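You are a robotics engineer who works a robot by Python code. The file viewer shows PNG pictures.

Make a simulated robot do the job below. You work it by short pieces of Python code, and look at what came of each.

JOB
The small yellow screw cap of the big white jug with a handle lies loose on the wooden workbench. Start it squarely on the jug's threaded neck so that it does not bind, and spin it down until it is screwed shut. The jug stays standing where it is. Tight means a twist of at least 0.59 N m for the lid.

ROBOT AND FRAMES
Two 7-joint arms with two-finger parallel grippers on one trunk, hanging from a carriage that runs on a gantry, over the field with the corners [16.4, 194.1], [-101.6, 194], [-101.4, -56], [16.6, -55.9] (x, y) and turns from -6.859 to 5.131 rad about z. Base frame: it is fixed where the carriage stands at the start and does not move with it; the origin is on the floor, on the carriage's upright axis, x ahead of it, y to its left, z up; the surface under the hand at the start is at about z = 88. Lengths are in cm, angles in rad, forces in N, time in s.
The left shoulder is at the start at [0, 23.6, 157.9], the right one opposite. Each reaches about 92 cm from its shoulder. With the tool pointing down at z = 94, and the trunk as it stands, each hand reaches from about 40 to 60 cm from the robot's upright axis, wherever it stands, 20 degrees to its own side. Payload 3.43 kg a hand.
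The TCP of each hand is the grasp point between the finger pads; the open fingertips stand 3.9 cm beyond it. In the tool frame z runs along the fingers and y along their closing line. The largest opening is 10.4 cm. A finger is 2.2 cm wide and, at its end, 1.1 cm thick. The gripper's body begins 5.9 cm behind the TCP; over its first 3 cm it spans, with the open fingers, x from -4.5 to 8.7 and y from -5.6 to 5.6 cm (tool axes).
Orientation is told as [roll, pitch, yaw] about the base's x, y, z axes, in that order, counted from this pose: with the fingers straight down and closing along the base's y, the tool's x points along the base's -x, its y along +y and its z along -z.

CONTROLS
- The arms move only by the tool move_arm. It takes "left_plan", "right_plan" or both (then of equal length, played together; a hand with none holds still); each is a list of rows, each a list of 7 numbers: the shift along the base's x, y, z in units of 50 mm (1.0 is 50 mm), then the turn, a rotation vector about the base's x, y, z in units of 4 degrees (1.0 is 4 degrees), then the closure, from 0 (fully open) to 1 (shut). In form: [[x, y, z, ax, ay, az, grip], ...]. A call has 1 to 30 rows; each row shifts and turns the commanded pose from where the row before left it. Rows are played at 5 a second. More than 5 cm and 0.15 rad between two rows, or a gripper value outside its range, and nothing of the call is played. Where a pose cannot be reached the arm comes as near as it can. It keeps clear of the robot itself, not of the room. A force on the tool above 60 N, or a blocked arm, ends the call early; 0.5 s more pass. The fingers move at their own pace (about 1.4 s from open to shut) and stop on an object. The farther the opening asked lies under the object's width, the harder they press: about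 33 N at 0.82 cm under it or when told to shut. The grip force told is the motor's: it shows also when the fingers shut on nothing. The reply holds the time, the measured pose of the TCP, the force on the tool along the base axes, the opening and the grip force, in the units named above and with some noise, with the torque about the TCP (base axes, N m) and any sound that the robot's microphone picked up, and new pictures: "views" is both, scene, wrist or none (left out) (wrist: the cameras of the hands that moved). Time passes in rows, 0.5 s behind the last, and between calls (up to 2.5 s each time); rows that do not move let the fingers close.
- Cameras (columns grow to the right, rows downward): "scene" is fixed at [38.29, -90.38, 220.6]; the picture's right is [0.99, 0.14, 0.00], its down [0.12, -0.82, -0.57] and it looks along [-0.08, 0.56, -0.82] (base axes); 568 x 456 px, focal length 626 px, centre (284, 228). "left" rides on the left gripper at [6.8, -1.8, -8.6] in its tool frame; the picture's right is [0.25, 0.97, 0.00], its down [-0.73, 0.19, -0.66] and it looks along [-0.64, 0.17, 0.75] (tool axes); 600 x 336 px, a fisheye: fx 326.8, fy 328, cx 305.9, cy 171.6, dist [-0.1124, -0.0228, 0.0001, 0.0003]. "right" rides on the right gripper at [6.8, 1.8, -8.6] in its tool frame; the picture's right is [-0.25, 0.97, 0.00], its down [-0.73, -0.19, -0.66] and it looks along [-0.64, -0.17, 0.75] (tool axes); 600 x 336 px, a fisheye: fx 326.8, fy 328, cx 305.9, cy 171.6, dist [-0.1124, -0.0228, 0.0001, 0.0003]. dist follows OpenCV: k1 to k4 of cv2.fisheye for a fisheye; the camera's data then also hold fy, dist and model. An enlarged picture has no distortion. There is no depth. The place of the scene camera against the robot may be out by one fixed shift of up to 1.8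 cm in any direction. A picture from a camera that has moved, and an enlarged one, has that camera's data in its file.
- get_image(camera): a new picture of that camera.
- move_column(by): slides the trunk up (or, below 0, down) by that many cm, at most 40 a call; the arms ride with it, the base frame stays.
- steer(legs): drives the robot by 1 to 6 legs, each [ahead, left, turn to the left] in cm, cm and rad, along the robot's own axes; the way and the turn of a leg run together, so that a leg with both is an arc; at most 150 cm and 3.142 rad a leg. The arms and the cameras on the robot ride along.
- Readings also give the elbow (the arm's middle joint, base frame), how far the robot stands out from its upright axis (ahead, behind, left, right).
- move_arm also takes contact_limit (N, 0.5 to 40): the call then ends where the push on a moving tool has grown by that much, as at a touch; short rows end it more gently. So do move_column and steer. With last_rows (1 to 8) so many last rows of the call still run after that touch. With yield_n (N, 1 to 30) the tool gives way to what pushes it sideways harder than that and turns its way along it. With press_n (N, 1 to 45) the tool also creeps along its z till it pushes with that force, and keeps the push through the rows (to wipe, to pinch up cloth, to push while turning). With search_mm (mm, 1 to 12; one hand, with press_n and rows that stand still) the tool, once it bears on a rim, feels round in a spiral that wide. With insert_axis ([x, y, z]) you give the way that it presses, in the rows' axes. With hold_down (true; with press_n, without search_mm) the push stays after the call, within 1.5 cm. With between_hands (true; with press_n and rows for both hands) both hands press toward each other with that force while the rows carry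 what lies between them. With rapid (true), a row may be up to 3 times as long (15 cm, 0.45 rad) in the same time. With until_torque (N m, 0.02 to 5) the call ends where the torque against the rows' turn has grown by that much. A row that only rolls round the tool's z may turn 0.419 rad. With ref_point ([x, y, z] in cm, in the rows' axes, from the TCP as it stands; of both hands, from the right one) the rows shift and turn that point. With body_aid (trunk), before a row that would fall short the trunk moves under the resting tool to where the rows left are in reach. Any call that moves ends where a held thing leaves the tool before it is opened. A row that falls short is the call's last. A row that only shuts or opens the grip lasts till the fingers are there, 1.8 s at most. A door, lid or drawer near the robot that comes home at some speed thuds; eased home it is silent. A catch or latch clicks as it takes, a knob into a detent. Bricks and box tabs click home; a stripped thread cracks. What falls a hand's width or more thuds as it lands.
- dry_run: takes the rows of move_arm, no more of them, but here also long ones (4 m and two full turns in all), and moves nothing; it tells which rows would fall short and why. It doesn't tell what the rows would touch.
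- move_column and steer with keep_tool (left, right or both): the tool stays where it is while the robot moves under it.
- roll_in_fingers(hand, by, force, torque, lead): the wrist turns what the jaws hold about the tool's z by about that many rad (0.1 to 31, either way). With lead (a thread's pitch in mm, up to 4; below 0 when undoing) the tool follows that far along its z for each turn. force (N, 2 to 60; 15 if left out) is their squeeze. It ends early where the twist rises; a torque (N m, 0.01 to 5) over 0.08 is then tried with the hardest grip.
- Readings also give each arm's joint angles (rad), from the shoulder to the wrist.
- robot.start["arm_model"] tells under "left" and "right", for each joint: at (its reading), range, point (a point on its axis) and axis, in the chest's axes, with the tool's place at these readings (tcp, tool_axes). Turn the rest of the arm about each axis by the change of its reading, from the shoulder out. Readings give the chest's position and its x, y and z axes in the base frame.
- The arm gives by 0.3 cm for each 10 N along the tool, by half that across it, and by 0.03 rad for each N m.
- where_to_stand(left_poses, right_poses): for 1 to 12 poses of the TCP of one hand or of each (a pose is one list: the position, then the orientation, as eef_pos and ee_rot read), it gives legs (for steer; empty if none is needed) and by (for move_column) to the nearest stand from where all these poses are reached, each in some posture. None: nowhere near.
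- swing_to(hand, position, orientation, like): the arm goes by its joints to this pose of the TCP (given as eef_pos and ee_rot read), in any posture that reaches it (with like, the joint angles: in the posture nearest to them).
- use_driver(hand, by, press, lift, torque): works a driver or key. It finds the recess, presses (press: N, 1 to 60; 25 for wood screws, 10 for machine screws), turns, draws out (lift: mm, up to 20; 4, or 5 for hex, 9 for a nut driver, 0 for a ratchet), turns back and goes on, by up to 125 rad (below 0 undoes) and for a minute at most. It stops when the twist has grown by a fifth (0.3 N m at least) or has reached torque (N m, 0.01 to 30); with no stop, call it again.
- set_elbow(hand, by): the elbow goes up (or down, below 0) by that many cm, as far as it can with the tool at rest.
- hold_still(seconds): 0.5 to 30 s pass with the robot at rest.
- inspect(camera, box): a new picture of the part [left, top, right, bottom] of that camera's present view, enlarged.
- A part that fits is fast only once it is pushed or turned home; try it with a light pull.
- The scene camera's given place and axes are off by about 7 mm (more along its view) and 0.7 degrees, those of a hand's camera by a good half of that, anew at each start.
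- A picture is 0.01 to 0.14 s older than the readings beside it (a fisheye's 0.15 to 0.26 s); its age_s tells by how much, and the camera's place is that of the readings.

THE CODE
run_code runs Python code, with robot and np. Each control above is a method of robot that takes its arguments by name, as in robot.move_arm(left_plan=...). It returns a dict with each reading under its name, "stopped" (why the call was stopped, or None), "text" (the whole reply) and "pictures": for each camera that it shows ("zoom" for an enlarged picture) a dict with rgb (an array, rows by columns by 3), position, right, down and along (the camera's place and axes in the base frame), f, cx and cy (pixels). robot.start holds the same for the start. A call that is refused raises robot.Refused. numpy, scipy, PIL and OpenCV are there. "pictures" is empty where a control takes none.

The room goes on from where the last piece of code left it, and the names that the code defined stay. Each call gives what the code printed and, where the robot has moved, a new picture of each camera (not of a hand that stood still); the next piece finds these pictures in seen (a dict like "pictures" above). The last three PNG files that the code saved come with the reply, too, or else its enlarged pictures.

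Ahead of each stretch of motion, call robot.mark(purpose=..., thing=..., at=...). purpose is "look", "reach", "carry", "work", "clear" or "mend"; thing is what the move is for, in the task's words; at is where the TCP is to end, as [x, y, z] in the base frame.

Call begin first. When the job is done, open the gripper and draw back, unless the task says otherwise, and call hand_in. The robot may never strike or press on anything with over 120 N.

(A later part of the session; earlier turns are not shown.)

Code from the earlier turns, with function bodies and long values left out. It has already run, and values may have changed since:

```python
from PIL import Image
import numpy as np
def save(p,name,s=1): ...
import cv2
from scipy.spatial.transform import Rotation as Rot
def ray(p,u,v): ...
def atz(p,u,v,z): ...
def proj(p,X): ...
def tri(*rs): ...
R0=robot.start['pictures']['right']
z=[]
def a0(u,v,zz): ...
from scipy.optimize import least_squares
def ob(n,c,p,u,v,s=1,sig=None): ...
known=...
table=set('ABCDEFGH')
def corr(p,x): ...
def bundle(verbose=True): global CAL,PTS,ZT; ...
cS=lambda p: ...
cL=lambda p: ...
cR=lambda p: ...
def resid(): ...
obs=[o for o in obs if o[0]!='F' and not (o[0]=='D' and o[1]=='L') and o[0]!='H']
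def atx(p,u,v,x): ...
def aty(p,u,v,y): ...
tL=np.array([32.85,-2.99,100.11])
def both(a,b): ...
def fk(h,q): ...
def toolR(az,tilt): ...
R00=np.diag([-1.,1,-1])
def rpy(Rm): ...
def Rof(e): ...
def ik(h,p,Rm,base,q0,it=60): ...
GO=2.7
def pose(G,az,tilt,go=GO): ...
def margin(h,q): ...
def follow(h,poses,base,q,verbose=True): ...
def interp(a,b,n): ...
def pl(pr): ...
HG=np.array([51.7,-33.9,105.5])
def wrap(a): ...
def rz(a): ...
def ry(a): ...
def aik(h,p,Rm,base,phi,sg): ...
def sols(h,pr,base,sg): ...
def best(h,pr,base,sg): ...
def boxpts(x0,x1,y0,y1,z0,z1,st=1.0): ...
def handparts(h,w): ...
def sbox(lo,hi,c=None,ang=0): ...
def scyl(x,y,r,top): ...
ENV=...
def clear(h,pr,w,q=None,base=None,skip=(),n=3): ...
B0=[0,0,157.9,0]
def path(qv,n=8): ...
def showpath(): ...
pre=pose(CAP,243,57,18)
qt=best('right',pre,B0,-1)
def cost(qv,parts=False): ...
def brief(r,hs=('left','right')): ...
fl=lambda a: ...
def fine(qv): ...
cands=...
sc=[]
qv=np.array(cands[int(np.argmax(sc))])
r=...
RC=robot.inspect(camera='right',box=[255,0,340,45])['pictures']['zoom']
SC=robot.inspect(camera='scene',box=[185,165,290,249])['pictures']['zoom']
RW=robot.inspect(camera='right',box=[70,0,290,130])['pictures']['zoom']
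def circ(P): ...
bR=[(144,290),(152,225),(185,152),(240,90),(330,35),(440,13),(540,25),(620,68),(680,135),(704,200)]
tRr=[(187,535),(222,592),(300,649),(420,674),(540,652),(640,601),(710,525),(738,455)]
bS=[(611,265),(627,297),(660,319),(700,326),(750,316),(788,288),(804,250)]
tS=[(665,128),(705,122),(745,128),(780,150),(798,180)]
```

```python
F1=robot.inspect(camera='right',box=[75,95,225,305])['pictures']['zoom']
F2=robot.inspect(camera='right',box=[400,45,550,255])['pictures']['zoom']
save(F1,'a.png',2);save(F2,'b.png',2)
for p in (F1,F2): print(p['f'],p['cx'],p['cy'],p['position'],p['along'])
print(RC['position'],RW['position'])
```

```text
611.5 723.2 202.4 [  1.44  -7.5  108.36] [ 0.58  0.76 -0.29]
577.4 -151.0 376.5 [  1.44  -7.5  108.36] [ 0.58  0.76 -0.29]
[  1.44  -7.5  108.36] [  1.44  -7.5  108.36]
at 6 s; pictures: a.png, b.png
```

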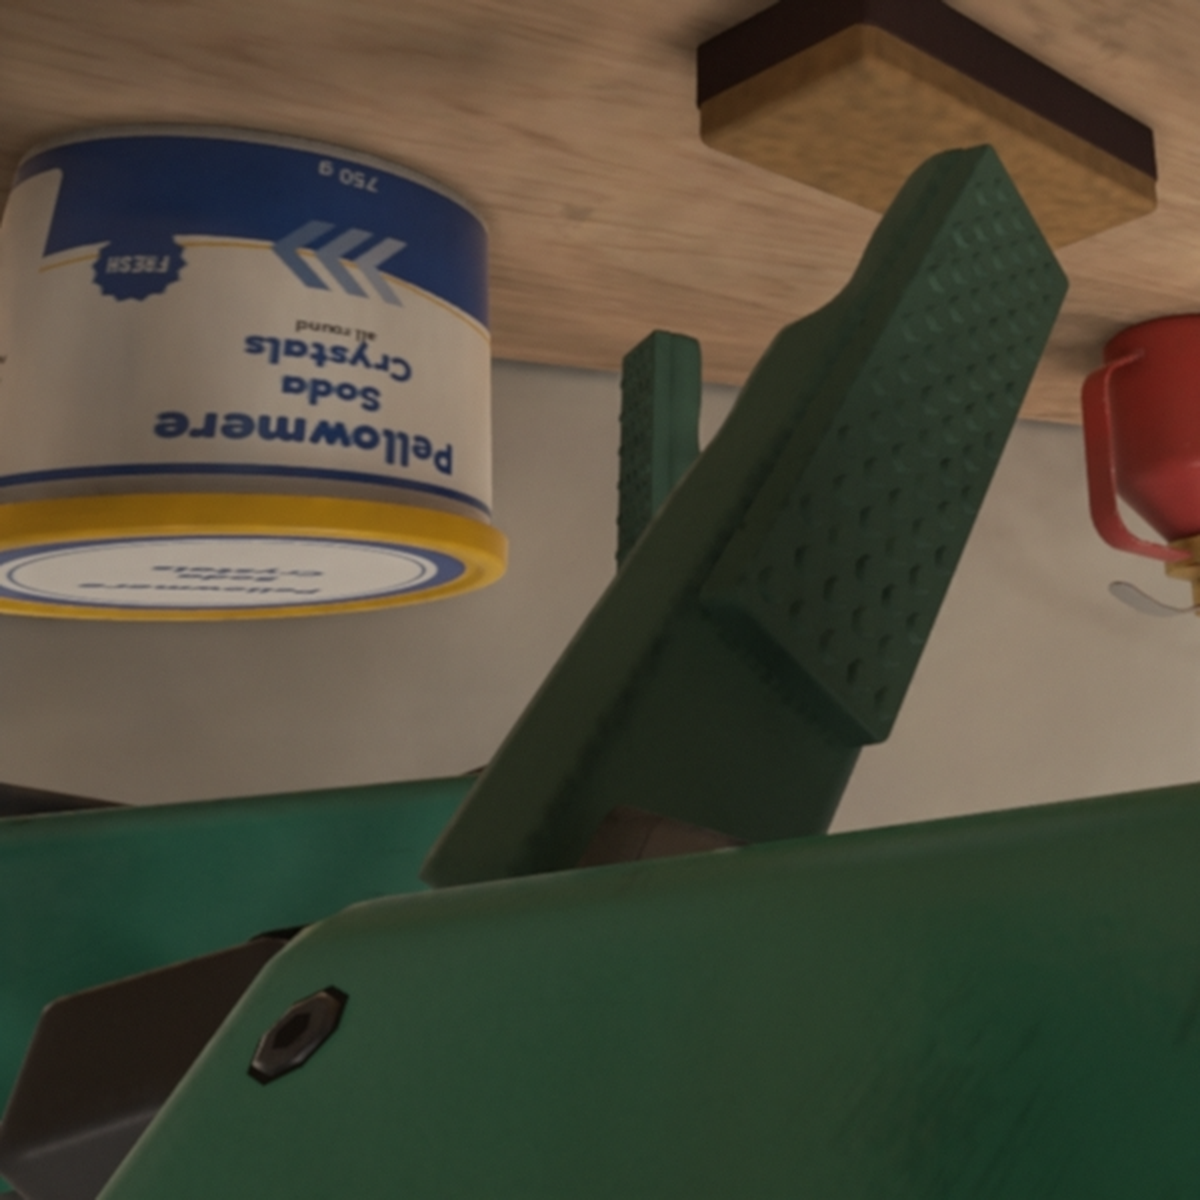

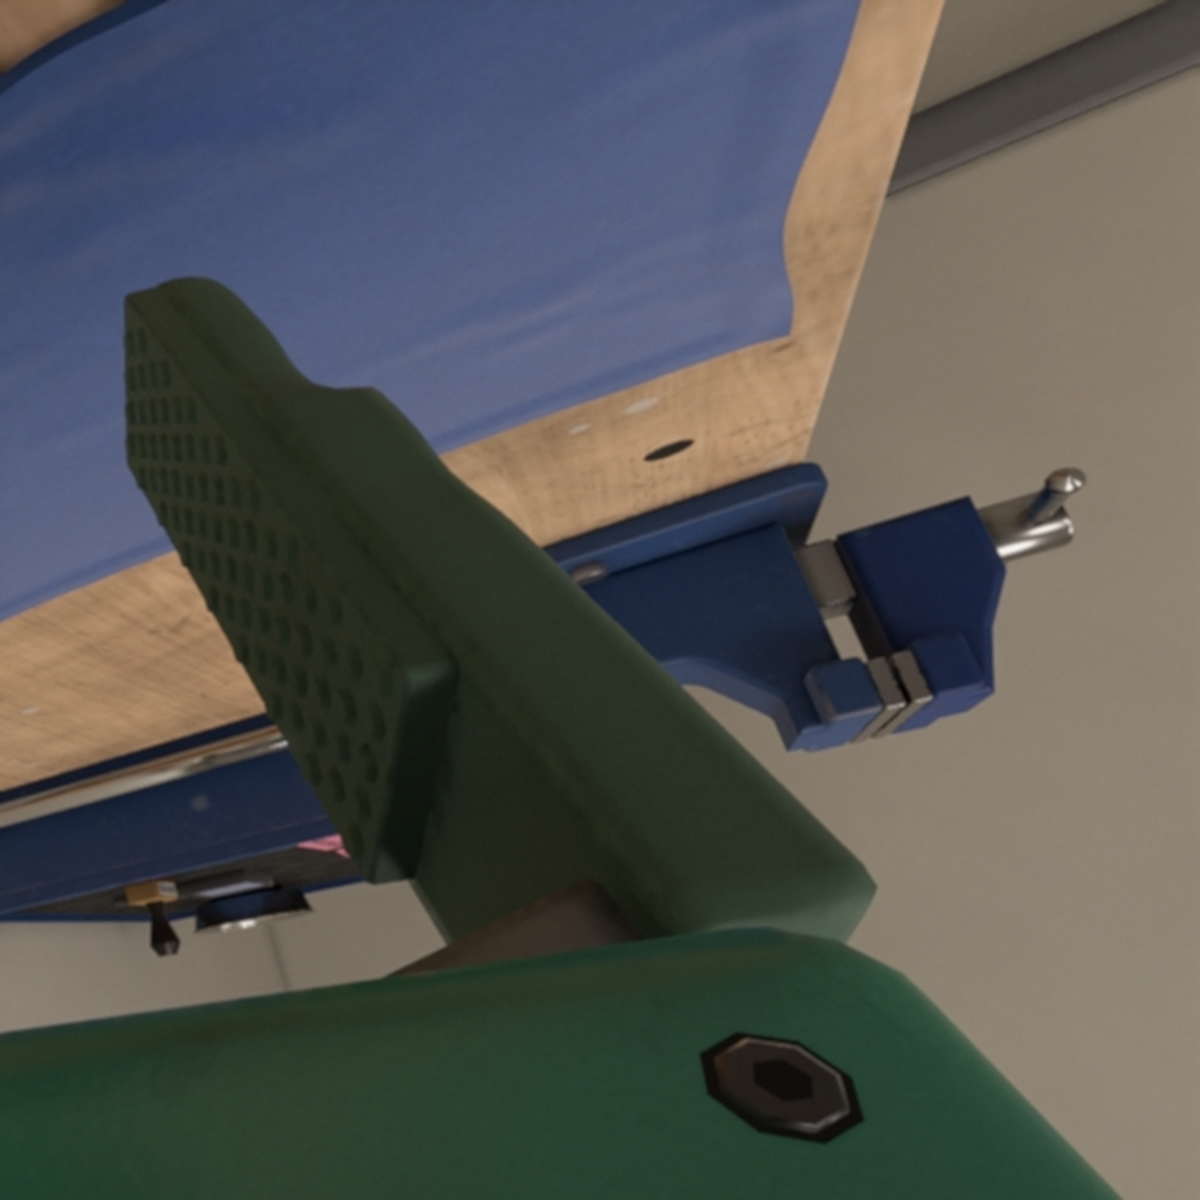

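```python
def cur(r,h): return np.array(r[h+'_eef_pos'],float),Rof(r[h+'_ee_rot'])
def intool(p,pr):
    q=dict(p);q['position']=pr[1].T@(np.array(p['position'])-pr[0])
    for k in ('right','down','along'): q[k]=pr[1].T@np.array(p[k])
    return q
for p,rr in ((F1,r),(R0,robot.start)):
    q=intool(p,cur(rr,'right'));print(q['position'],np.round(q['right'],4).tolist(),np.round(q['along'],4).tolist())
NOM={}
for h,s in (('right',1),('left',-1)):
    al=np.array([-6.8,-s*1.8,8.1]);al=np.array([-0.6352,-s*0.1657,0.7544]);al/=np.linalg.norm(al)
    ri=np.array([al[1],-al[0],0]);ri/=np.linalg.norm(ri)
    NOM[h]=dict(position=np.array([6.9,s*1.8,-8.7]),right=ri,down=np.cross(al,ri),along=al)
print(NOM)
def toolpic(p,h): q=dict(p);q.update(NOM[h]);return q
fo=[(F1,988,144,1,-1,0),(F1,1069,283,-1,-1,0),(F1,703,597,1,-1,1),(F1,885,742,-1,-1,1),(F2,126,295,1,1,0),(F2,126,462,-1,1,0),(F2,408,675,1,1,1),(F2,367,882,-1,1,1),(F1,298,1033,1,-1,2),(F2,783,1081,1,1,2)]
def fres(x):
    a,b,zr,xs,ys,zs,zt,w=x[6:];o=list(x[:6]/[.35,.35,.45,.006,.006,.006])+[(zt-3.9)/.05,(w-5.19)/.04,(a-1)/.15,(b-1)/.15]
    for p,u,v,sx,sy,k in fo:
        X=[[sx*a,sy*w,zt],[sx*b,sy*w,zr],[xs,sy*ys,zs]][k]
        o+=list((proj(corr(toolpic(p,'right'),x[:6]),X)[0]-[u/2,v/2])/1.5)
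    return np.array(o)
s=least_squares(fres,np.r_[np.zeros(6),1,1,-2,2.4,4.7,-6.7,3.9,5.19]);sd=np.sqrt(np.diag(np.linalg.inv(s.jac.T@s.jac)))
print(s.cost,s.x[:3],np.degrees(s.x[3:6]),s.x[6:]);print(sd[:3],np.degrees(sd[3:6]));print(s.fun)
XF=s.x
```

```text
[ 6.79  1.83 -8.69] [-0.2529, 0.9676, 0.0009] [-0.635, -0.1666, 0.7543]
[ 6.91  1.78 -8.71] [-0.2515, 0.9678, -0.0027] [-0.6356, -0.1632, 0.7546]
{'right': {'position': array([ 6.9,  1.8, -8.7]), 'right': array([-0.25,  0.97,  0.  ]), 'down': array([-0.73, -0.19, -0.66]), 'along': array([-0.64, -0.17,  0.75])}, 'left': {'position': array([ 6.9, -1.8, -8.7]), 'right': array([0.25, 0.97, 0.  ]), 'down': array([-0.73,  0.19, -0.66]), 'along': array([-0.64,  0.17,  0.75])}}
30.189458124507176 [0.27 0.32 0.08] [-0.27 -0.49 -0.16] [ 1.02  1.07 -2.91  2.15  4.75 -6.53  3.9   5.19]
[0.04 0.07 0.12] [0.2  0.19 0.09]
[ 0.78  0.91  0.17 -0.78 -1.42 -0.45  0.07 -0.06  0.16  0.46 -1.11  0.22 -1.65 -0.07  4.85 -1.57 -3.42  2.07 -1.17 -0.6   0.08 -0.37 -0.15 -1.52  0.8   2.18
 -0.05 -0.39  0.04  0.29]
at 6 s; pictures: none, as the robot has not moved
```

```python
NOM['right']['position']=np.array([6.83,1.8,-8.65]);NOM['left']['position']=np.array([6.83,-1.8,-8.65])
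fo=[f for f in fo if f[1]!=703]
def vkey(c,p): return (c,)+tuple(np.round(p['position'],0))
def bundle(verbose=True,show=None):
    global CAL,PTS,ZT,JIT
    names=sorted({o[0] for o in obs}); ci={'S':0,'L':1,'R':2}; views=sorted({vkey(o[1],o[2]) for o in obs if o[1]!='S'}); nv=len(views)
    P0=[known[n][0] if n in known else tri(*[ray(o[2],o[3],o[4]) for o in obs if o[0]==n])[0] for n in names]
    sg=np.array([1.2,1.2,1.5,.012,.012,.012]+[.35,.35,.45,.006,.006,.006])
    k0=27+6*nv
    def res(x):
        J=x[27:k0].reshape(-1,6);P=x[k0:].reshape(-1,3)
        r=list(x[:12]/sg)+[(x[18]-88)/0.4]+list(fres(np.r_[x[12:18],x[19:27]]))+list((J/[.06,.06,.06,.002,.002,.002]).ravel())
        for n,c,p,u,v,s in obs:
            xx=x[ci[c]*6:ci[c]*6+6]+(J[views.index(vkey(c,p))] if c!='S' else 0)
            o,d=ray(corr(p,xx),u,v);w=P[names.index(n)]-o
            r+=list(np.cross(d,w/np.linalg.norm(w))/s)
        for i,n in enumerate(names):
            if n in table: r.append((P[i,2]-x[18])/0.03)
            if n in known: r+=list((P[i]-known[n][0])/known[n][1])
        return np.array(r)
    s=least_squares(res,np.r_[CAL['S'],CAL['L'],CAL['R'],88,XF[6:],np.zeros(6*nv),np.ravel([PTS.get(n,p) for n,p in zip(names,P0)])],loss='soft_l1',f_scale=2,max_nfev=25)
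    x=s.x; CAL={c:x[i*6:i*6+6] for c,i in ci.items()}; ZT=x[18]; PTS=dict(zip(names,x[k0:].reshape(-1,3))); JIT=dict(zip(views,x[27:k0].reshape(-1,6)))
    sd=np.sqrt(np.diag(np.linalg.inv(s.jac.T@s.jac)))
    if verbose:
        print('cost',s.cost,'table',ZT,sd[18])
        for c in CAL: print(c,CAL[c][:3],np.degrees(CAL[c][3:]))
        for i,n in enumerate(names):
            if show is None or n in show: print(n,PTS[n],sd[k0+3*i:k0+3+3*i])
bundle()
print('bottom',circ([atz(cR(RC),u/1.5,v/1.5,ZT) for u,v in bR]),circ([atz(cS(SC),u/2,v/2,ZT) for u,v in bS]))
for hh in (1.9,2.0,2.1): print(hh,circ([atz(cR(RC),u/1.5,v/1.5,ZT+hh) for u,v in tRr]))
ENV['bowl']=scyl(19.3,-4.8,4.4,91.6);ENV['brush']=sbox([-2,-10,88],[2.1,2,90]);ENV['brush2']=sbox([-1,2,88],[3.5,9,90])
print(clear('right',pose([12.3,9.1,90.1],245,40),7,n=8))
```

```text
cost 14.797552452908398 table 88.3745157772988 0.15226728419157098
S [-1.68  0.29  2.39] [-0.4  -0.28  0.32]
L [-0.31  0.11  0.59] [-0.12 -0.3  -0.23]
R [ 0.13  0.26 -0.2 ] [-0.58 -0.16 -0.05]
A [34.05 -6.02 88.38] [0.15 0.14 0.15]
B [ 41.31 -25.73  88.37] [0.15 0.13 0.15]
C [ 32.83 -25.17  88.37] [0.14 0.13 0.15]
D [ 31.8  -29.5   88.37] [0.15 0.13 0.16]
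E [ 41.58 -29.04  88.37] [0.15 0.13 0.16]
F [17.89 -9.96 88.37] [0.11 0.11 0.15]
G [ 28.69 -10.06  88.38] [0.14 0.13 0.15]
bubble [ 50.13 -15.76 131.98] [0.24 0.26 0.23]
cloth [22.57 14.6  88.07] [0.15 0.21 0.19]
lf [32.94 -9.17 96.21] [0.12 0.2  0.26]
mat1 [ 15.49 -19.95  88.54] [0.25 0.72 1.54]
mat2 [ 15.43 -53.53  87.7 ] [0.21 0.19 0.6 ]
neck [ 48.58 -39.95 113.58] [0.18 0.1  0.18]
rf [ 28.52 -49.12 127.03] [0.13 0.19 0.28]
bottom (array([12.41,  8.79]), np.float64(2.323), 0.011) (array([12.65,  8.93]), np.float64(2.361), 0.015)
1.9 (array([12.49,  8.91]), np.float64(2.299), 0.013)
2.0 (array([12.43,  8.83]), np.float64(2.287), 0.013)
2.1 (array([12.37,  8.74]), np.float64(2.274), 0.013)
[(0.5, 'finger', 'table'), (1.2, 'cam', 'brush'), (2.0, 'cam', 'table'), (2.8, 'finger', 'brush2'), (3.0, 'body', 'bowl'), (3.3, 'cam', 'brush2'), (3.7, 'body', 'brush2'), (3.9, 'finger', 'bowl')]
at 6 s; pictures: none, as the robot has not moved
```

```python
def g_of(w): return float(np.clip(1-w/10.4,0,1))
def torows(a,poses,grips):
    out=[]
    if np.isscalar(grips): grips=[grips]*len(poses)
    for b,g in zip(poses,grips):
        rv=Rot.from_matrix(b[1]@a[1].T).as_rotvec()
        assert np.linalg.norm(b[0]-a[0])<=5 and np.linalg.norm(rv)<=.15,(b[0]-a[0],rv)
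        out.append(fl(np.r_[(b[0]-a[0])/5,np.degrees(rv)/4,g]));a=b
    return out
def ease(n):
    v=np.minimum(1,np.minimum(np.arange(1,n+1),np.arange(n,0,-1))/max(1,min(3,n/3)));return np.cumsum(v)/v.sum()
def line(a,b,n):
    rv=Rot.from_matrix(b[1]@a[1].T).as_rotvec()
    return [(a[0]+(b[0]-a[0])*s,Rot.from_rotvec(rv*s).as_matrix()@a[1]) for s in ease(n)]
ENV['table']=sbox([-11,-150,0],[57,150,88.3])
AZ0=248
CAP=np.array([12.45,8.9,90.2]); a=cur(r,'right')
near=pose(CAP+[0,0,1.2],AZ0,40,GO+2.5); ps=line(a,near,10)
print(min(clear('right',p,8,n=1)[0] for p in ps), best('right',near,B0,-1))
rw=torows(a,ps,np.linspace(0,g_of(7.2),11)[1:])
d=robot.dry_run(right_plan=rw+torows(near,line(near,pose(CAP,AZ0,40),3),g_of(7.2)));print(d['text'])
if 'row' not in str(d.get('right hand would fall short')) or 'no row' in d['text']:
    robot.mark(purpose='reach',thing='yellow screw cap',at=fl(pose(CAP,AZ0,40)[0]))
    r=robot.move_arm(right_plan=rw);brief(r,['right']);print(near[0],rpy(near[1]))
```

```text
(3.1, 'finger', 'table') [-1.23 -0.71  0.11  1.66 -0.12 -0.22  0.26]
every row is in reach
t 8.6 stopped None chest [-0.03, 0.01, 157.48]
  right pos [10.93, 5.15, 94.71] rot [-0.005, -0.869, 1.188] F [0.1, -0.5, 0.1] T [-0.03, -0.03, -0.04] w 7.21 0.1 q [-1.239, -0.712, 0.098, 1.684, -0.164, -0.236, 0.312]
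[10.96  5.21 94.74] [-0.   -0.87  1.19]
at 9 s; pictures: scene, right
```

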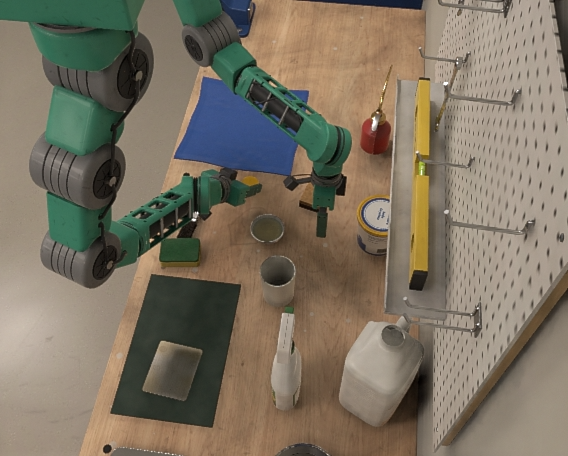

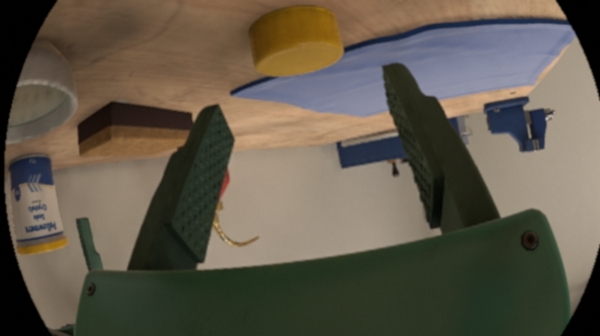

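```python
RC2=robot.inspect(camera='right',box=[240,0,355,90])['pictures']['zoom'];save(RC2,'a.png',1.5)
def ymask(p):
    hsv=cv2.cvtColor(np.asarray(p['rgb']).astype('uint8'),cv2.COLOR_RGB2HSV)
    m=((hsv[...,0]>=14)&(hsv[...,0]<=30)&(hsv[...,1]>165)&(hsv[...,2]>55)).astype('uint8')
    m=cv2.morphologyEx(m,cv2.MORPH_OPEN,np.ones((3,3)))
    c=max(cv2.findContours(m,cv2.RETR_EXTERNAL,cv2.CHAIN_APPROX_NONE)[0],key=cv2.contourArea)
    return c[:,0,:].astype(float)+0.5
AN=np.linspace(0,2*np.pi,120,endpoint=False);UC=np.c_[np.cos(AN),np.sin(AN),0*AN]
def capmodel(c,rr,hh,Rm=np.eye(3)):
    return np.concatenate([UC*(rr-dr)+[0,0,zz_] for dr,zz_ in ((0.01,0),(0,0.1),(0.05,hh-0.3),(0.1,hh-0.1),(0.25,hh))])@Rm.T+c
DIRS=np.c_[np.cos(AN),np.sin(AN)][::3]
cs=[ymask(RC),ymask(RC2)]
def cres(x): return np.concatenate([((proj(cR(p),capmodel(x[:3],x[3],x[4]))@DIRS.T).max(0)-(c@DIRS.T).max(0)) for p,c in zip((RC,RC2),cs)])
s=least_squares(cres,[12.4,8.9,88.3,2.33,2.1],loss='soft_l1');print(s.x,np.std(s.fun))
CAPFIT=s.x
im=np.array(RC2['rgb']).copy()
for u,v in proj(cR(RC2),capmodel(s.x[:3],s.x[3],s.x[4])): cv2.circle(im,(int(u),int(v)),1,(255,0,0),-1)
Image.fromarray(im).save('b.png')
```

```text
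[12.52  9.23 87.91  2.33  2.19] 7.302858721517456
at 9 s; pictures: a.png, b.png
```

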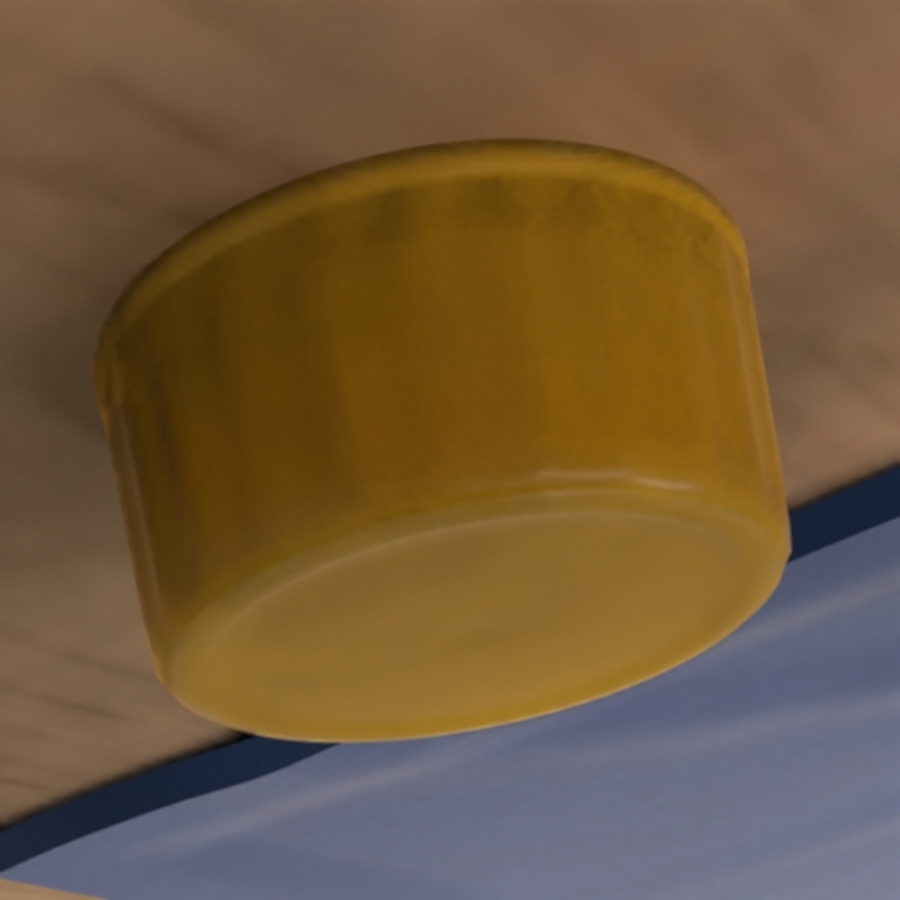

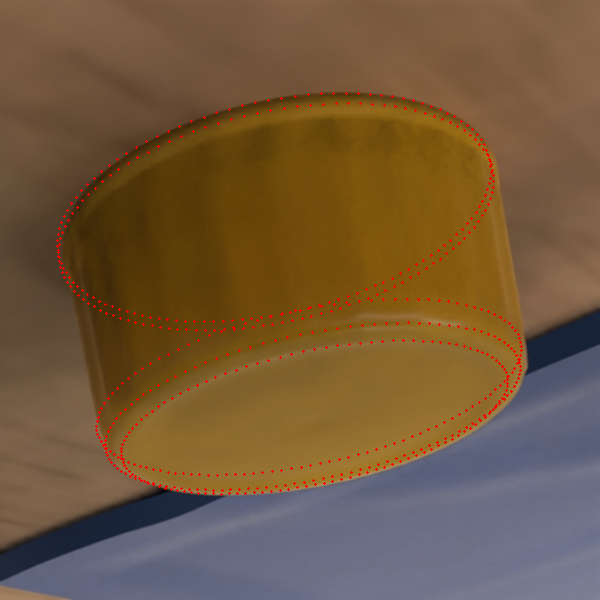

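```python
from scipy.spatial import ConvexHull
def hulld(P,Q):
    e=ConvexHull(P).equations; return (np.array(Q)@e[:,:2].T+e[:,2]).max(1)
o1=np.array(bR+tRr)/1.5
o2=np.array([(94,372),(104,325),(140,277),(220,214),(330,168),(430,145),(520,139),(620,150),(700,187),(738,230),(749,275),(791,545),(770,592),(700,645),(600,692),(480,728),(360,742),(260,735),(190,710),(157,678)])/1.5
def cres(x): return np.concatenate([hulld(proj(cR(p),capmodel(x[:3],x[3],x[4])),o) for p,o in ((RC,o1),(RC2,o2))])
s=least_squares(cres,CAPFIT,loss='soft_l1');print(s.x,np.std(s.fun),s.fun)
s2=least_squares(lambda x:hulld(proj(cR(RC2),capmodel(x[:3],2.35,x[3])),o2),[12.4,9,88.1,2.2]);print(s2.x,np.std(s2.fun))
s3=least_squares(lambda x:hulld(proj(cR(RC),capmodel(x[:3],2.35,x[3])),o1),[12.4,9,88.1,2.2]);print(s3.x,np.std(s3.fun))
```

```text
[12.6   9.21 87.97  2.45  2.09] 6.5493291572860945 [  2.08   1.05   0.57   0.5    0.79  -1.64  -3.86  -8.79 -11.22 -12.14   4.32   4.56   5.04   3.79  -0.2   -1.73  -4.03  -5.21 -22.86 -15.98 -10.84  -3.23
   0.07   2.11   2.68   3.09   1.08   1.36   0.58   4.49   4.06   0.42   0.06   1.34  -0.4   -4.01  -8.82 -16.34]
[12.52  9.31 87.89  2.19] 1.573034617313802
[12.45  8.84 88.32  2.18] 1.2449100328352356
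at 9 s; pictures: none, as the robot has not moved
```

```python
CAP=np.array([12.48,9.22,89.92]);gp=pose(CAP,AZ0,40)
robot.mark(purpose='reach',thing='yellow screw cap',at=fl(gp[0]))
r=robot.move_arm(right_plan=torows(near,line(near,gp,6),g_of(7.2)),contact_limit=4);brief(r,['right'])
if r['stopped'] is None:
    r=robot.move_arm(right_plan=[[0,0,0,0,0,0,g_of(3.6)]],views='wrist');brief(r,['right'])
    RC3=robot.inspect(camera='right',box=[230,30,375,150])['pictures']['zoom'];save(RC3,'a.png',1.5);rG=r
```

```text
t 10.7 stopped None chest [-0.03, 0.01, 157.48]
  right pos [11.61, 7.24, 91.57] rot [-0.005, -0.869, 1.188] F [-0.4, -0.5, -0.7] T [-0.01, -0.02, 0.01] w 7.21 0.0 q [-1.237, -0.588, 0.072, 1.545, -0.218, -0.19, 0.344]
t 11.8 stopped None chest [-0.03, 0.01, 157.48]
  right pos [11.7, 7.22, 91.59] rot [-0.005, -0.869, 1.188] F [0.1, -0.1, 0.4] T [-0.02, 0.03, 0.0] w 4.73 33.0 q [-1.239, -0.586, 0.072, 1.545, -0.227, -0.194, 0.353]
at 12 s; pictures: scene, right, a.png
```

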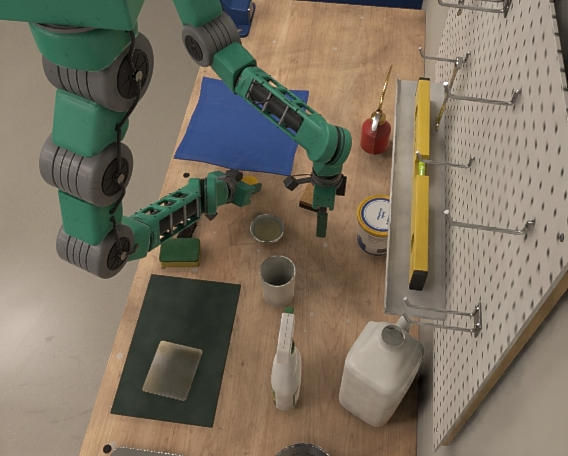

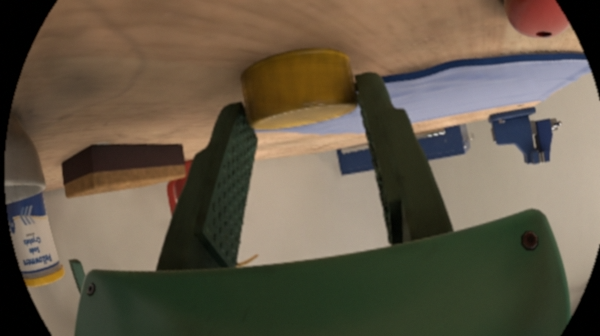

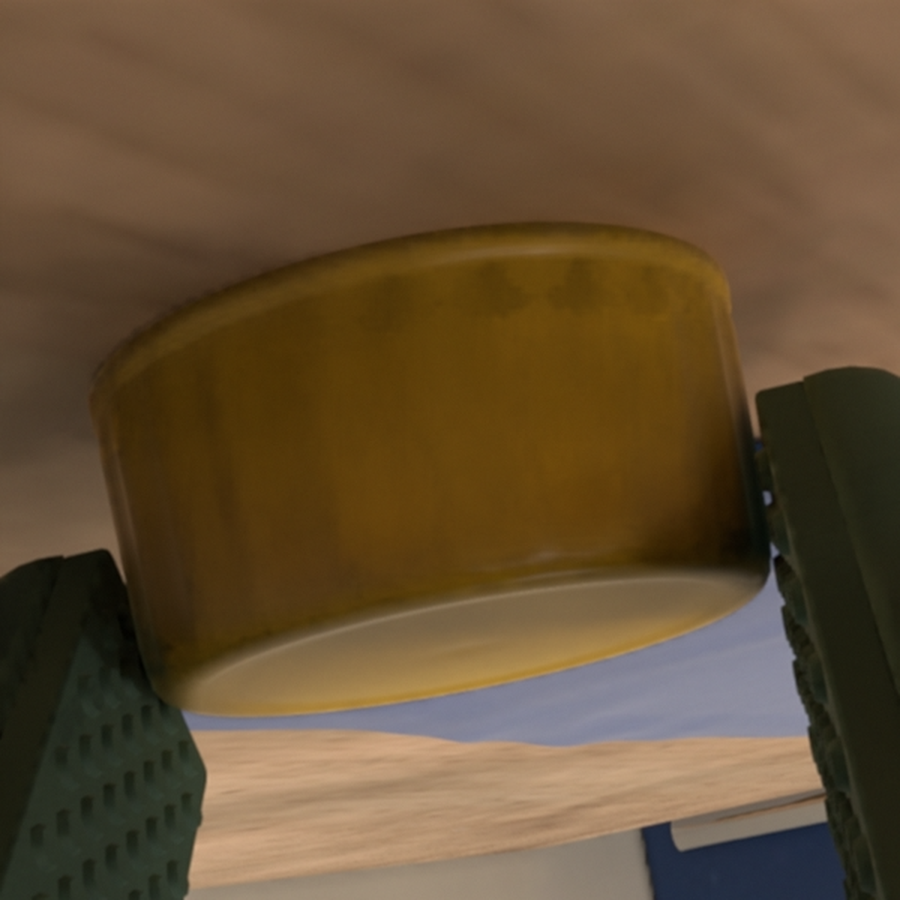

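```python
o3=np.array([(90,400),(100,365),(145,329),(240,283),(350,248),(460,227),(560,222),(650,230),(705,251),(728,283),(770,565),(750,602),(680,636),(580,668),(450,696),(330,712),(240,716),(185,711),(155,690)])/1.5
T3=cR(toolpic(RC3,'right'));Rlev=toolR(AZ0,40).T   # base axes in tool frame
for rr in (2.25,2.3,2.35):
    s=least_squares(lambda x:hulld(proj(T3,capmodel(x[:3],rr,x[3],Rot.from_rotvec([0,x[4],0]).as_matrix()@Rlev)),o3),[1.5,0,4,2.2,0])
    c=s.x[:3];up=Rlev[:,2];k=-c[0]/up[0]
    print(rr,'bottom centre in tool',c,'h',s.x[3],'tilt',np.degrees(s.x[4]),'std',np.std(s.fun),'axis crosses tool z at',(c+k*up),'height',k,'world',cur(rG,'right')[1]@c+cur(rG,'right')[0])
print('tips predicted',proj(T3,[[1.02,2.365,3.9],[1.02,-2.365,3.9],[-1.02,-2.365,3.9]])*1.5)
SC2=robot.inspect(camera='scene',box=[200,148,295,224])['pictures']['zoom'];save(SC2,'b.png',2)
```

```text
2.25 bottom centre in tool [1.73 0.11 3.16] h 2.082544310815548 tilt -0.16483304064817147 std 1.107882616605412 axis crosses tool z at [-0.    0.11  1.71] height 2.2580533840096955 world [12.1   8.46 88.23]
2.3 bottom centre in tool [1.62 0.07 3.44] h 2.1281839843702173 tilt -0.18664427450794668 std 1.0775789902819728 axis crosses tool z at [0.   0.07 2.08] height 2.1090961501922445 world [12.24  8.71 88.14]
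2.35 bottom centre in tool [1.5  0.03 3.72] h 2.1787903633835093 tilt -0.1502731357697417 std 1.051894285865119 axis crosses tool z at [0.   0.03 2.46] height 1.9600106580024699 world [12.39  8.96 88.04]
tips predicted [[734.33 334.81]
 [131.35 484.24]
 [221.26 697.36]]
at 12 s; pictures: b.png
```

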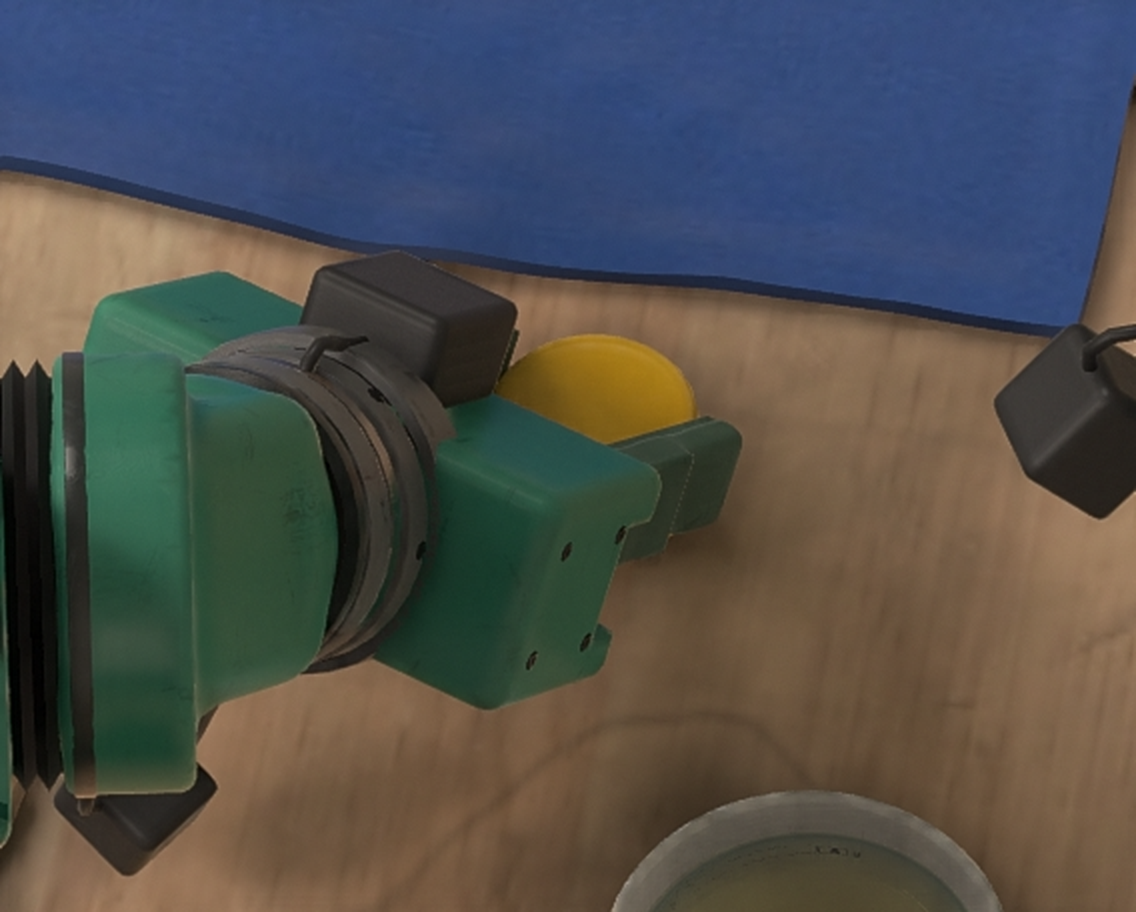

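```python
s=least_squares(lambda x:(proj(T3,[[x[2],x[0],x[1]],[x[2],-x[0],x[1]],[-x[2],-x[0],x[1]]])*1.5-np.array([(757,392),(107,549),(206,770)])).ravel(),[2.36,3,1.02]);print(s.x,s.fun)
fwd=-np.array([np.cos(np.radians(AZ0)),np.sin(np.radians(AZ0)),0])
gp2=(gp[0]+0.47*fwd-[0,0,0.55],gp[1])
print(clear('right',gp2,5.3,skip=[('finger','table')],n=5))
```

```text
[2.4  2.88 1.03] [-2.15  0.05 -0.81 -0.05 -1.83 -0.1 ]
[(0.9, 'cam', 'table'), (1.8, 'cam', 'brush'), (2.3, 'body', 'bowl'), (3.0, 'body', 'brush2'), (3.1, 'cam', 'brush2')]
at 12 s; pictures: none, as the robot has not moved
```

```python
def tipz(w): return 3.9-0.18*(10.4-w)
_hp=handparts
def handparts(h,w):
    d=_hp(h,w); d['finger']=d['finger']+[0,0,tipz(w)-3.9]; return d
robot.mark(purpose='mend',thing='yellow screw cap',at=fl(gp2[0]))
r=robot.move_arm(right_plan=[[0,0,0,0,0,0,g_of(5.4)]]+torows(gp,line(gp,gp2,3),g_of(5.4)),contact_limit=4);brief(r,['right'])
if r['stopped'] is None:
    r=robot.move_arm(right_plan=[[0,0,0,0,0,0,g_of(3.6)]]);brief(r,['right'])
    RC3=robot.inspect(camera='right',box=[225,40,380,170])['pictures']['zoom'];save(RC3,'a.png',1.5);rG=r
```

```text
t 13.4 stopped None chest [-0.03, 0.01, 157.48]
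  right pos [11.86, 7.67, 91.12] rot [-0.005, -0.869, 1.188] F [0.1, 0.0, -0.9] T [-0.02, -0.02, -0.02] w 5.44 0.0 q [-1.236, -0.562, 0.066, 1.515, -0.227, -0.182, 0.346]
t 14.4 stopped None chest [-0.03, 0.01, 157.48]
  right pos [11.86, 7.66, 91.11] rot [-0.005, -0.869, 1.188] F [0.3, 0.1, 0.3] T [0.01, -0.02, -0.02] w 4.76 32.7 q [-1.236, -0.562, 0.066, 1.515, -0.227, -0.182, 0.346]
at 14 s; pictures: scene, right, a.png
```

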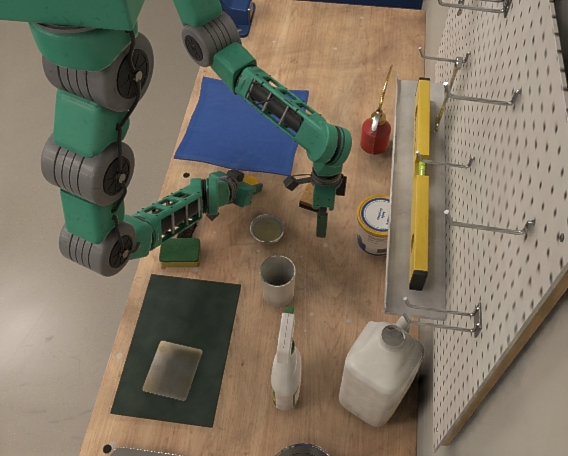

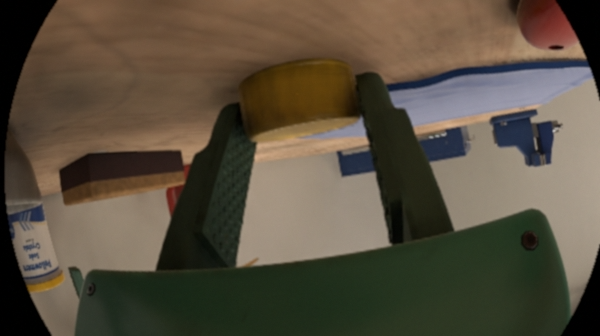

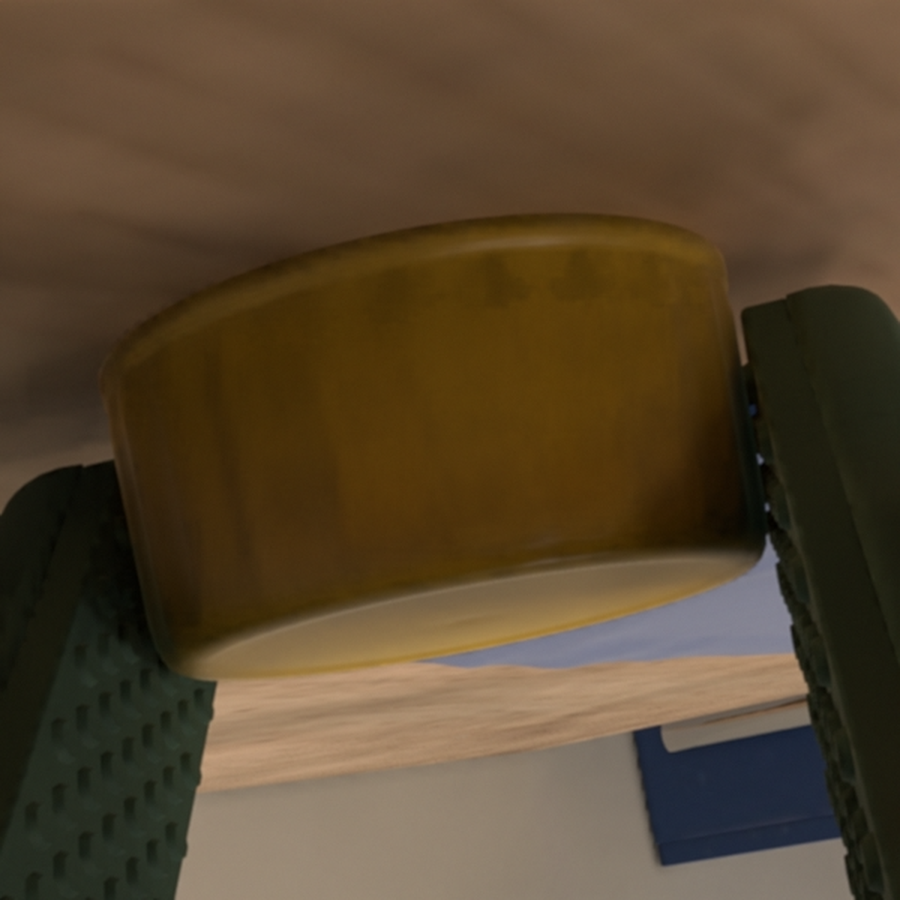

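```python
o3=np.array([(100,380),(110,353),(150,318),(240,277),(350,242),(460,220),(560,213),(650,219),(700,235),(722,258),(765,535),(750,570),(690,598),(590,627),(450,657),(340,675),(250,680),(195,680),(166,665)])/1.5
T3=cR(toolpic(RC3,'right'))
Rlev=cur(rG,'right')[1].T
for rr in (2.33,2.36,2.39):
    s=least_squares(lambda x:hulld(proj(T3,capmodel(x[:3],rr,x[3],Rot.from_rotvec([0,x[4],0]).as_matrix()@Rlev)),o3),[1.5,0,4,2.2,0])
    c=s.x[:3];print(rr,c,'h',s.x[3],'tilt',np.degrees(s.x[4]),'std',np.std(s.fun),'world',cur(rG,'right')[1]@c+cur(rG,'right')[0])
    if rr==2.36: CB=c.copy()
CB[1]=0
def cappose(c,az,tilt=40):
    Rm=toolR(az,tilt); return np.array(c,float)-Rm@CB,Rm
S=seen['scene'];print('cup',atz(cS(S),277.5,271,98),atz(cS(S),277.5,271,100),atz(cS(S),295,271,99),atz(cR(z[0]),243/1.5,512/1.5,99))
def armpts(h,pr,w,q,base):
    P=fk(h,q)[2]@rz(base[3]).T+np.array(base[:3])
    H=np.concatenate([v@pr[1].T+pr[0] for v in handparts(h,w).values()])[::3]
    A=np.r_[np.linspace(P[4],P[5],8),P[2:4]]
    return np.r_[H,A],np.r_[np.zeros(len(H)),np.full(7,5.5),7,8,8]
def between(pl_,wl,ql,pr_,wr,qr,base):
    A,ra=armpts('left',pl_,wl,ql,base);B,rb=armpts('right',pr_,wr,qr,base)
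    return round(float((np.linalg.norm(A[:,None]-B,axis=2)-ra[:,None]-rb).min()),1)
NK=np.array([48.6,-39.9,113.4])
for base in ([0,-20,157.5,0],[0,-28,157.5,0]):
  for azl,tll in ((110,15),(120,15),(135,10),(150,5)):
    lp=pose(HG,azl,tll,1.4);ql=best('left',lp,base,-1)
    print(base,azl,tll,ql,clear('left',lp,3.8,ql,base,n=4))
    print('    ',[(az,between(lp,3.8,ql,cappose(NK-[0,0,2],az),6,best('right',cappose(NK-[0,0,2],az),base,-1),base)) for az in (190,175,160,145)])
for az in (265,255,235,215,195,175,160,145):
    print(az,[clear('right',cappose(NK+[0,0,dz],az),6,best('right',cappose(NK+[0,0,dz],az),[0,-20,157.5,0],-1),[0,-20,157.5,0],n=3) for dz in (1,-1.5)])
```

```text
2.33 [1.39 0.03 2.94] h 2.1698283290359948 tilt 0.05509593058095835 std 0.7337954097068403 world [12.35  8.92 88.15]
2.36 [1.32 0.01 3.1 ] h 2.1972363287081755 tilt 0.03936800444025334 std 0.717122805870109 world [12.43  9.06 88.1 ]
2.39 [ 1.25 -0.02  3.26] h 2.225146146933819 tilt 0.03025212799536955 std 0.7027189482125689 world [12.52  9.21 88.06]
cup [ 24.37 -20.52  98.  ] [ 24.57 -21.67 100.  ] [ 28.28 -20.57  99.  ] [ 24.11 -20.9   99.  ]
[0, -20, 157.5, 0] 110 15 [-0.36  0.21  0.23  0.77  1.81 -0.96 -1.58] [(0.2, 'finger', 'jug'), (2.2, 'body', 'wall'), (2.3, 'finger', 'wall'), (4.1, 'finger', 'juglow')]
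     [(190, 5.7), (175, 5.6), (160, 5.7), (145, 4.9)]
[0, -20, 157.5, 0] 120 15 [-0.42  0.05  0.34  0.82  1.8  -0.7  -1.63] [(0.0, 'finger', 'jug'), (2.2, 'finger', 'wall'), (3.6, 'body', 'jug'), (3.7, 'body', 'wall')]
     [(190, 5.4), (175, 5.4), (160, 5.5), (145, 3.5)]
[0, -20, 157.5, 0] 135 10 [-0.54  0.02  0.23  0.95  2.32 -0.35 -2.21] [(0.1, 'finger', 'jug'), (2.3, 'body', 'jug'), (2.4, 'finger', 'wall'), (4.2, 'cam', 'juglow')]
     [(190, 5.3), (175, 5.3), (160, 4.7), (145, 2.9)]
[0, -20, 157.5, 0] 150 5 [-0.68  0.15 -0.02  1.03 -2.56 -0.42  2.81] [(-0.3, 'finger', 'jug'), (1.4, 'body', 'jug'), (2.2, 'wrist', 'cup'), (2.9, 'box', 'jug')]
     [(190, 5.1), (175, 4.9), (160, 4.2), (145, 3.0)]
[0, -28, 157.5, 0] 110 15 [-0.2   0.08  0.31  0.83  1.8  -1.15 -1.51] [(0.2, 'finger', 'jug'), (2.2, 'body', 'wall'), (2.3, 'finger', 'wall'), (4.1, 'finger', 'juglow')]
     [(190, 5.7), (175, 5.6), (160, 5.7), (145, 4.9)]
[0, -28, 157.5, 0] 120 15 [-0.25 -0.07  0.39  0.92  1.77 -0.89 -1.54] [(0.0, 'finger', 'jug'), (2.2, 'finger', 'wall'), (3.6, 'body', 'jug'), (3.7, 'body', 'wall')]
     [(190, 5.4), (175, 5.4), (160, 5.5), (145, 3.5)]
[0, -28, 157.5, 0] 135 10 [-0.36 -0.17  0.39  0.98  2.09 -0.52 -1.94] [(0.1, 'finger', 'jug'), (2.3, 'body', 'jug'), (2.4, 'finger', 'wall'), (4.2, 'cam', 'juglow')]
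     [(190, 5.3), (175, 5.3), (160, 4.7), (145, 2.9)]
[0, -28, 157.5, 0] 150 5 None [(-0.3, 'finger', 'jug'), (1.4, 'body', 'jug'), (2.2, 'wrist', 'cup'), (2.9, 'box', 'jug')]
Traceback (most recent call last):
  File "code34", line 26, in <module>
    print('    ',[(az,between(lp,3.8,ql,cappose(NK-[0,0,2],az),6,best('right',cappose(NK-[0,0,2],az),base,-1),base)) for az in (190,175,160,145)])
                      ~~~~~~~^^^^^^^^^^^^^^^^^^^^^^^^^^^^^^^^^^^^^^^^^^^^^^^^^^^^^^^^^^^^^^^^^^^^^^^^^^^^^^^^^^^^^^
  File "code34", line 19, in between
    A,ra=armpts('left',pl_,wl,ql,base);B,rb=armpts('right',pr_,wr,qr,base)
         ~~~~~~^^^^^^^^^^^^^^^^^^^^^^^
  File "code34", line 14, in armpts
    P=fk(h,q)[2]@rz(base[3]).T+np.array(base[:3])
      ~~^^^^^
  File "code11", line 24, in fk
    Ri=Rot.from_rotvec(a*(q[i]-m['at'][i])).as_matrix()
                          ~^^^
TypeError: 'NoneType' object is not subscriptable
at 14 s; pictures: none, as the robot has not moved
```

```python
B1=[0,-20,157.5,0];B0=[0,0,157.5,0]
for az in (265,255,235,215,195,175,160,145):
    print(az,[clear('right',cappose(NK+[0,0,dz],az),6,best('right',cappose(NK+[0,0,dz],az),B1,-1),B1,n=3) for dz in (1,-1.5)])
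GS=g_of(3.6)
def bez(pts,Ra,Rb,n):
    pts=np.array(pts,float);rv=Rot.from_matrix(Rb@Ra.T).as_rotvec();ss=np.linspace(0,1,200);C=[]
    for s in ss:
        P=pts
        while len(P)>1:P=P[:-1]*(1-s)+P[1:]*s
        C.append(P[0])
    C=np.array(C);L=np.r_[0,np.cumsum(np.linalg.norm(np.diff(C,axis=0),axis=1))];L/=L[-1]
    return [(np.array([np.interp(s,L,C[:,k]) for k in range(3)]),Rot.from_rotvec(rv*s).as_matrix()@Ra) for s in ease(n)]
up=(np.array([18,-13,121.]),gp2[1])
ps=bez([gp2[0],gp2[0]+[0,0,12],[12,-5,112],up[0]],gp2[1],up[1],16)
ql=np.array(r['left_joint angles'])
for p in ps:
    q=best('right',p,B0,-1);print(p[0],q,None if q is None else (clear('right',p,4.8,q,B0,n=1),between(cur(r,'left'),10.4,ql,p,4.8,q,B0)))
rw=torows(gp2,ps,GS);print(robot.dry_run(right_plan=rw)['text'])
for dy in (-5,-10,-15,-20):
    print(clear('right',(up[0]+[0,dy,0],up[1]),4.8),clear('left',(tL+[0,dy,0],R00),10.4))
```

```text
265 [[(1.3, 'body', 'peg'), (1.4, 'wrist', 'peg'), (1.8, 'box', 'shelf')], [(1.3, 'body', 'peg'), (1.4, 'wrist', 'peg'), (2.0, 'finger', 'peg')]]
255 [[(1.5, 'box', 'shelf'), (2.2, 'body', 'peg'), (2.2, 'finger', 'peg')], [(2.2, 'body', 'peg'), (2.4, 'finger', 'peg'), (3.4, 'box', 'shelf')]]
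235 [[(1.2, 'box', 'shelf'), (2.6, 'finger', 'peg'), (3.1, 'body', 'shelf')], [(3.0, 'box', 'shelf'), (3.2, 'finger', 'peg'), (4.1, 'finger', 'jug')]]
215 [[(1.2, 'box', 'shelf'), (2.5, 'cam', 'spray'), (3.1, 'body', 'shelf')], [(0.9, 'cam', 'spray'), (3.0, 'box', 'shelf'), (4.1, 'finger', 'jug')]]
195 [[(1.4, 'box', 'shelf'), (1.7, 'cam', 'spray'), (3.4, 'body', 'shelf')], [(0.1, 'cam', 'spray'), (3.3, 'box', 'shelf'), (4.1, 'finger', 'jug')]]
175 [[(1.7, 'box', 'shelf'), (2.0, 'cam', 'spray'), (3.4, 'body', 'shelf')], [(0.1, 'cam', 'spray'), (3.6, 'box', 'shelf'), (4.1, 'finger', 'jug')]]
160 [[(1.2, 'box', 'shelf'), (2.2, 'body', 'shelf'), (3.0, 'cam', 'spray')], [(2.1, 'cam', 'spray'), (3.0, 'box', 'shelf'), (4.1, 'body', 'shelf')]]
145 [[(0.5, 'box', 'shelf'), (0.6, 'body', 'shelf'), (3.1, 'ring', 'shelf')], [(2.2, 'box', 'shelf'), (2.5, 'body', 'shelf'), (3.5, 'ring', 'shelf')]]
[11.88  7.71 92.01] [-1.23 -0.59  0.08  1.55 -0.14 -0.2   0.26] ([(1.0, 'finger', 'table')], 11.4)
[11.89  7.52 93.82] [-1.22 -0.64  0.1   1.61 -0.08 -0.24  0.22] ([(2.8, 'finger', 'table')], 11.2)
[11.91  6.89 96.47] [-1.21 -0.65  0.01  1.78  0.01 -0.31  0.16] ([(5.2, 'cam', 'brush')], 9.9)
[11.97  5.9  99.  ] [-1.18 -0.75  0.08  1.84  0.1  -0.36  0.08] ([(7.5, 'cam', 'brush')], 8.9)
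[ 12.08   4.62 101.41] [-1.14 -0.76 -0.01  1.99  0.2  -0.4  -0.02] ([(8.9, 'cam', 'sponge')], 8.1)
[ 12.26   3.13 103.68] [-1.08 -0.88  0.09  2.03  0.33 -0.44 -0.16] ([(10.3, 'finger', 'bowl')], 7.7)
[ 12.5    1.49 105.84] [-1.   -0.94  0.08  2.13  0.48 -0.49 -0.33] ([(11.8, 'finger', 'bowl')], 7.5)
[ 12.81  -0.27 107.9 ] [-0.88 -0.96 -0.01  2.25  0.66 -0.56 -0.52] ([(13.6, 'finger', 'bowl')], 7.2)
[ 13.22  -2.09 109.89] [-0.73 -1.12  0.17  2.23  0.85 -0.66 -0.74] ([(15.3, 'body', 'cup')], 6.7)
[ 13.72  -3.96 111.81] None None
[ 14.32  -5.84 113.68] [-0.3  -1.11  0.    2.45  1.14 -1.06 -1.  ] ([(16.4, 'cam', 'cup')], 5.6)
[ 15.04  -7.71 115.53] None None
[ 15.88  -9.55 117.36] [ 0.12 -1.15  0.09  2.5   1.33 -1.53 -1.06] ([(17.3, 'finger', 'cup')], 6.1)
[ 16.86 -11.32 119.18] [ 0.27 -1.1   0.07  2.55  1.41 -1.75 -1.  ] ([(17.7, 'body', 'spray')], 7.2)
[ 17.6  -12.45 120.39] None None
[ 18. -13. 121.] [ 0.37 -1.1   0.18  2.52  1.5  -1.93 -0.92] ([(17.1, 'body', 'spray')], 7.0)
every row is in reach
[(13.6, 'body', 'spray'), (15.3, 'cam', 'spray'), (15.6, 'finger', 'spray')] [(4.8, 'finger', 'cup'), (5.7, 'finger', 'block'), (6.5, 'finger', 'tub')]
[(10.5, 'body', 'spray'), (12.2, 'finger', 'spray'), (13.7, 'cam', 'spray')] [(3.1, 'finger', 'cup'), (6.8, 'finger', 'tub'), (6.8, 'wrist', 'shelf')]
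[(8.7, 'finger', 'spray'), (9.1, 'body', 'spray'), (13.5, 'cam', 'spray')] [(3.5, 'finger', 'cup'), (6.8, 'wrist', 'shelf'), (7.2, 'body', 'cup')]
[(6.2, 'finger', 'spray'), (9.1, 'body', 'spray'), (13.5, 'cam', 'spray')] [(3.5, 'finger', 'cup'), (5.9, 'finger', 'spray'), (6.8, 'wrist', 'shelf')]
at 14 s; pictures: scene
```

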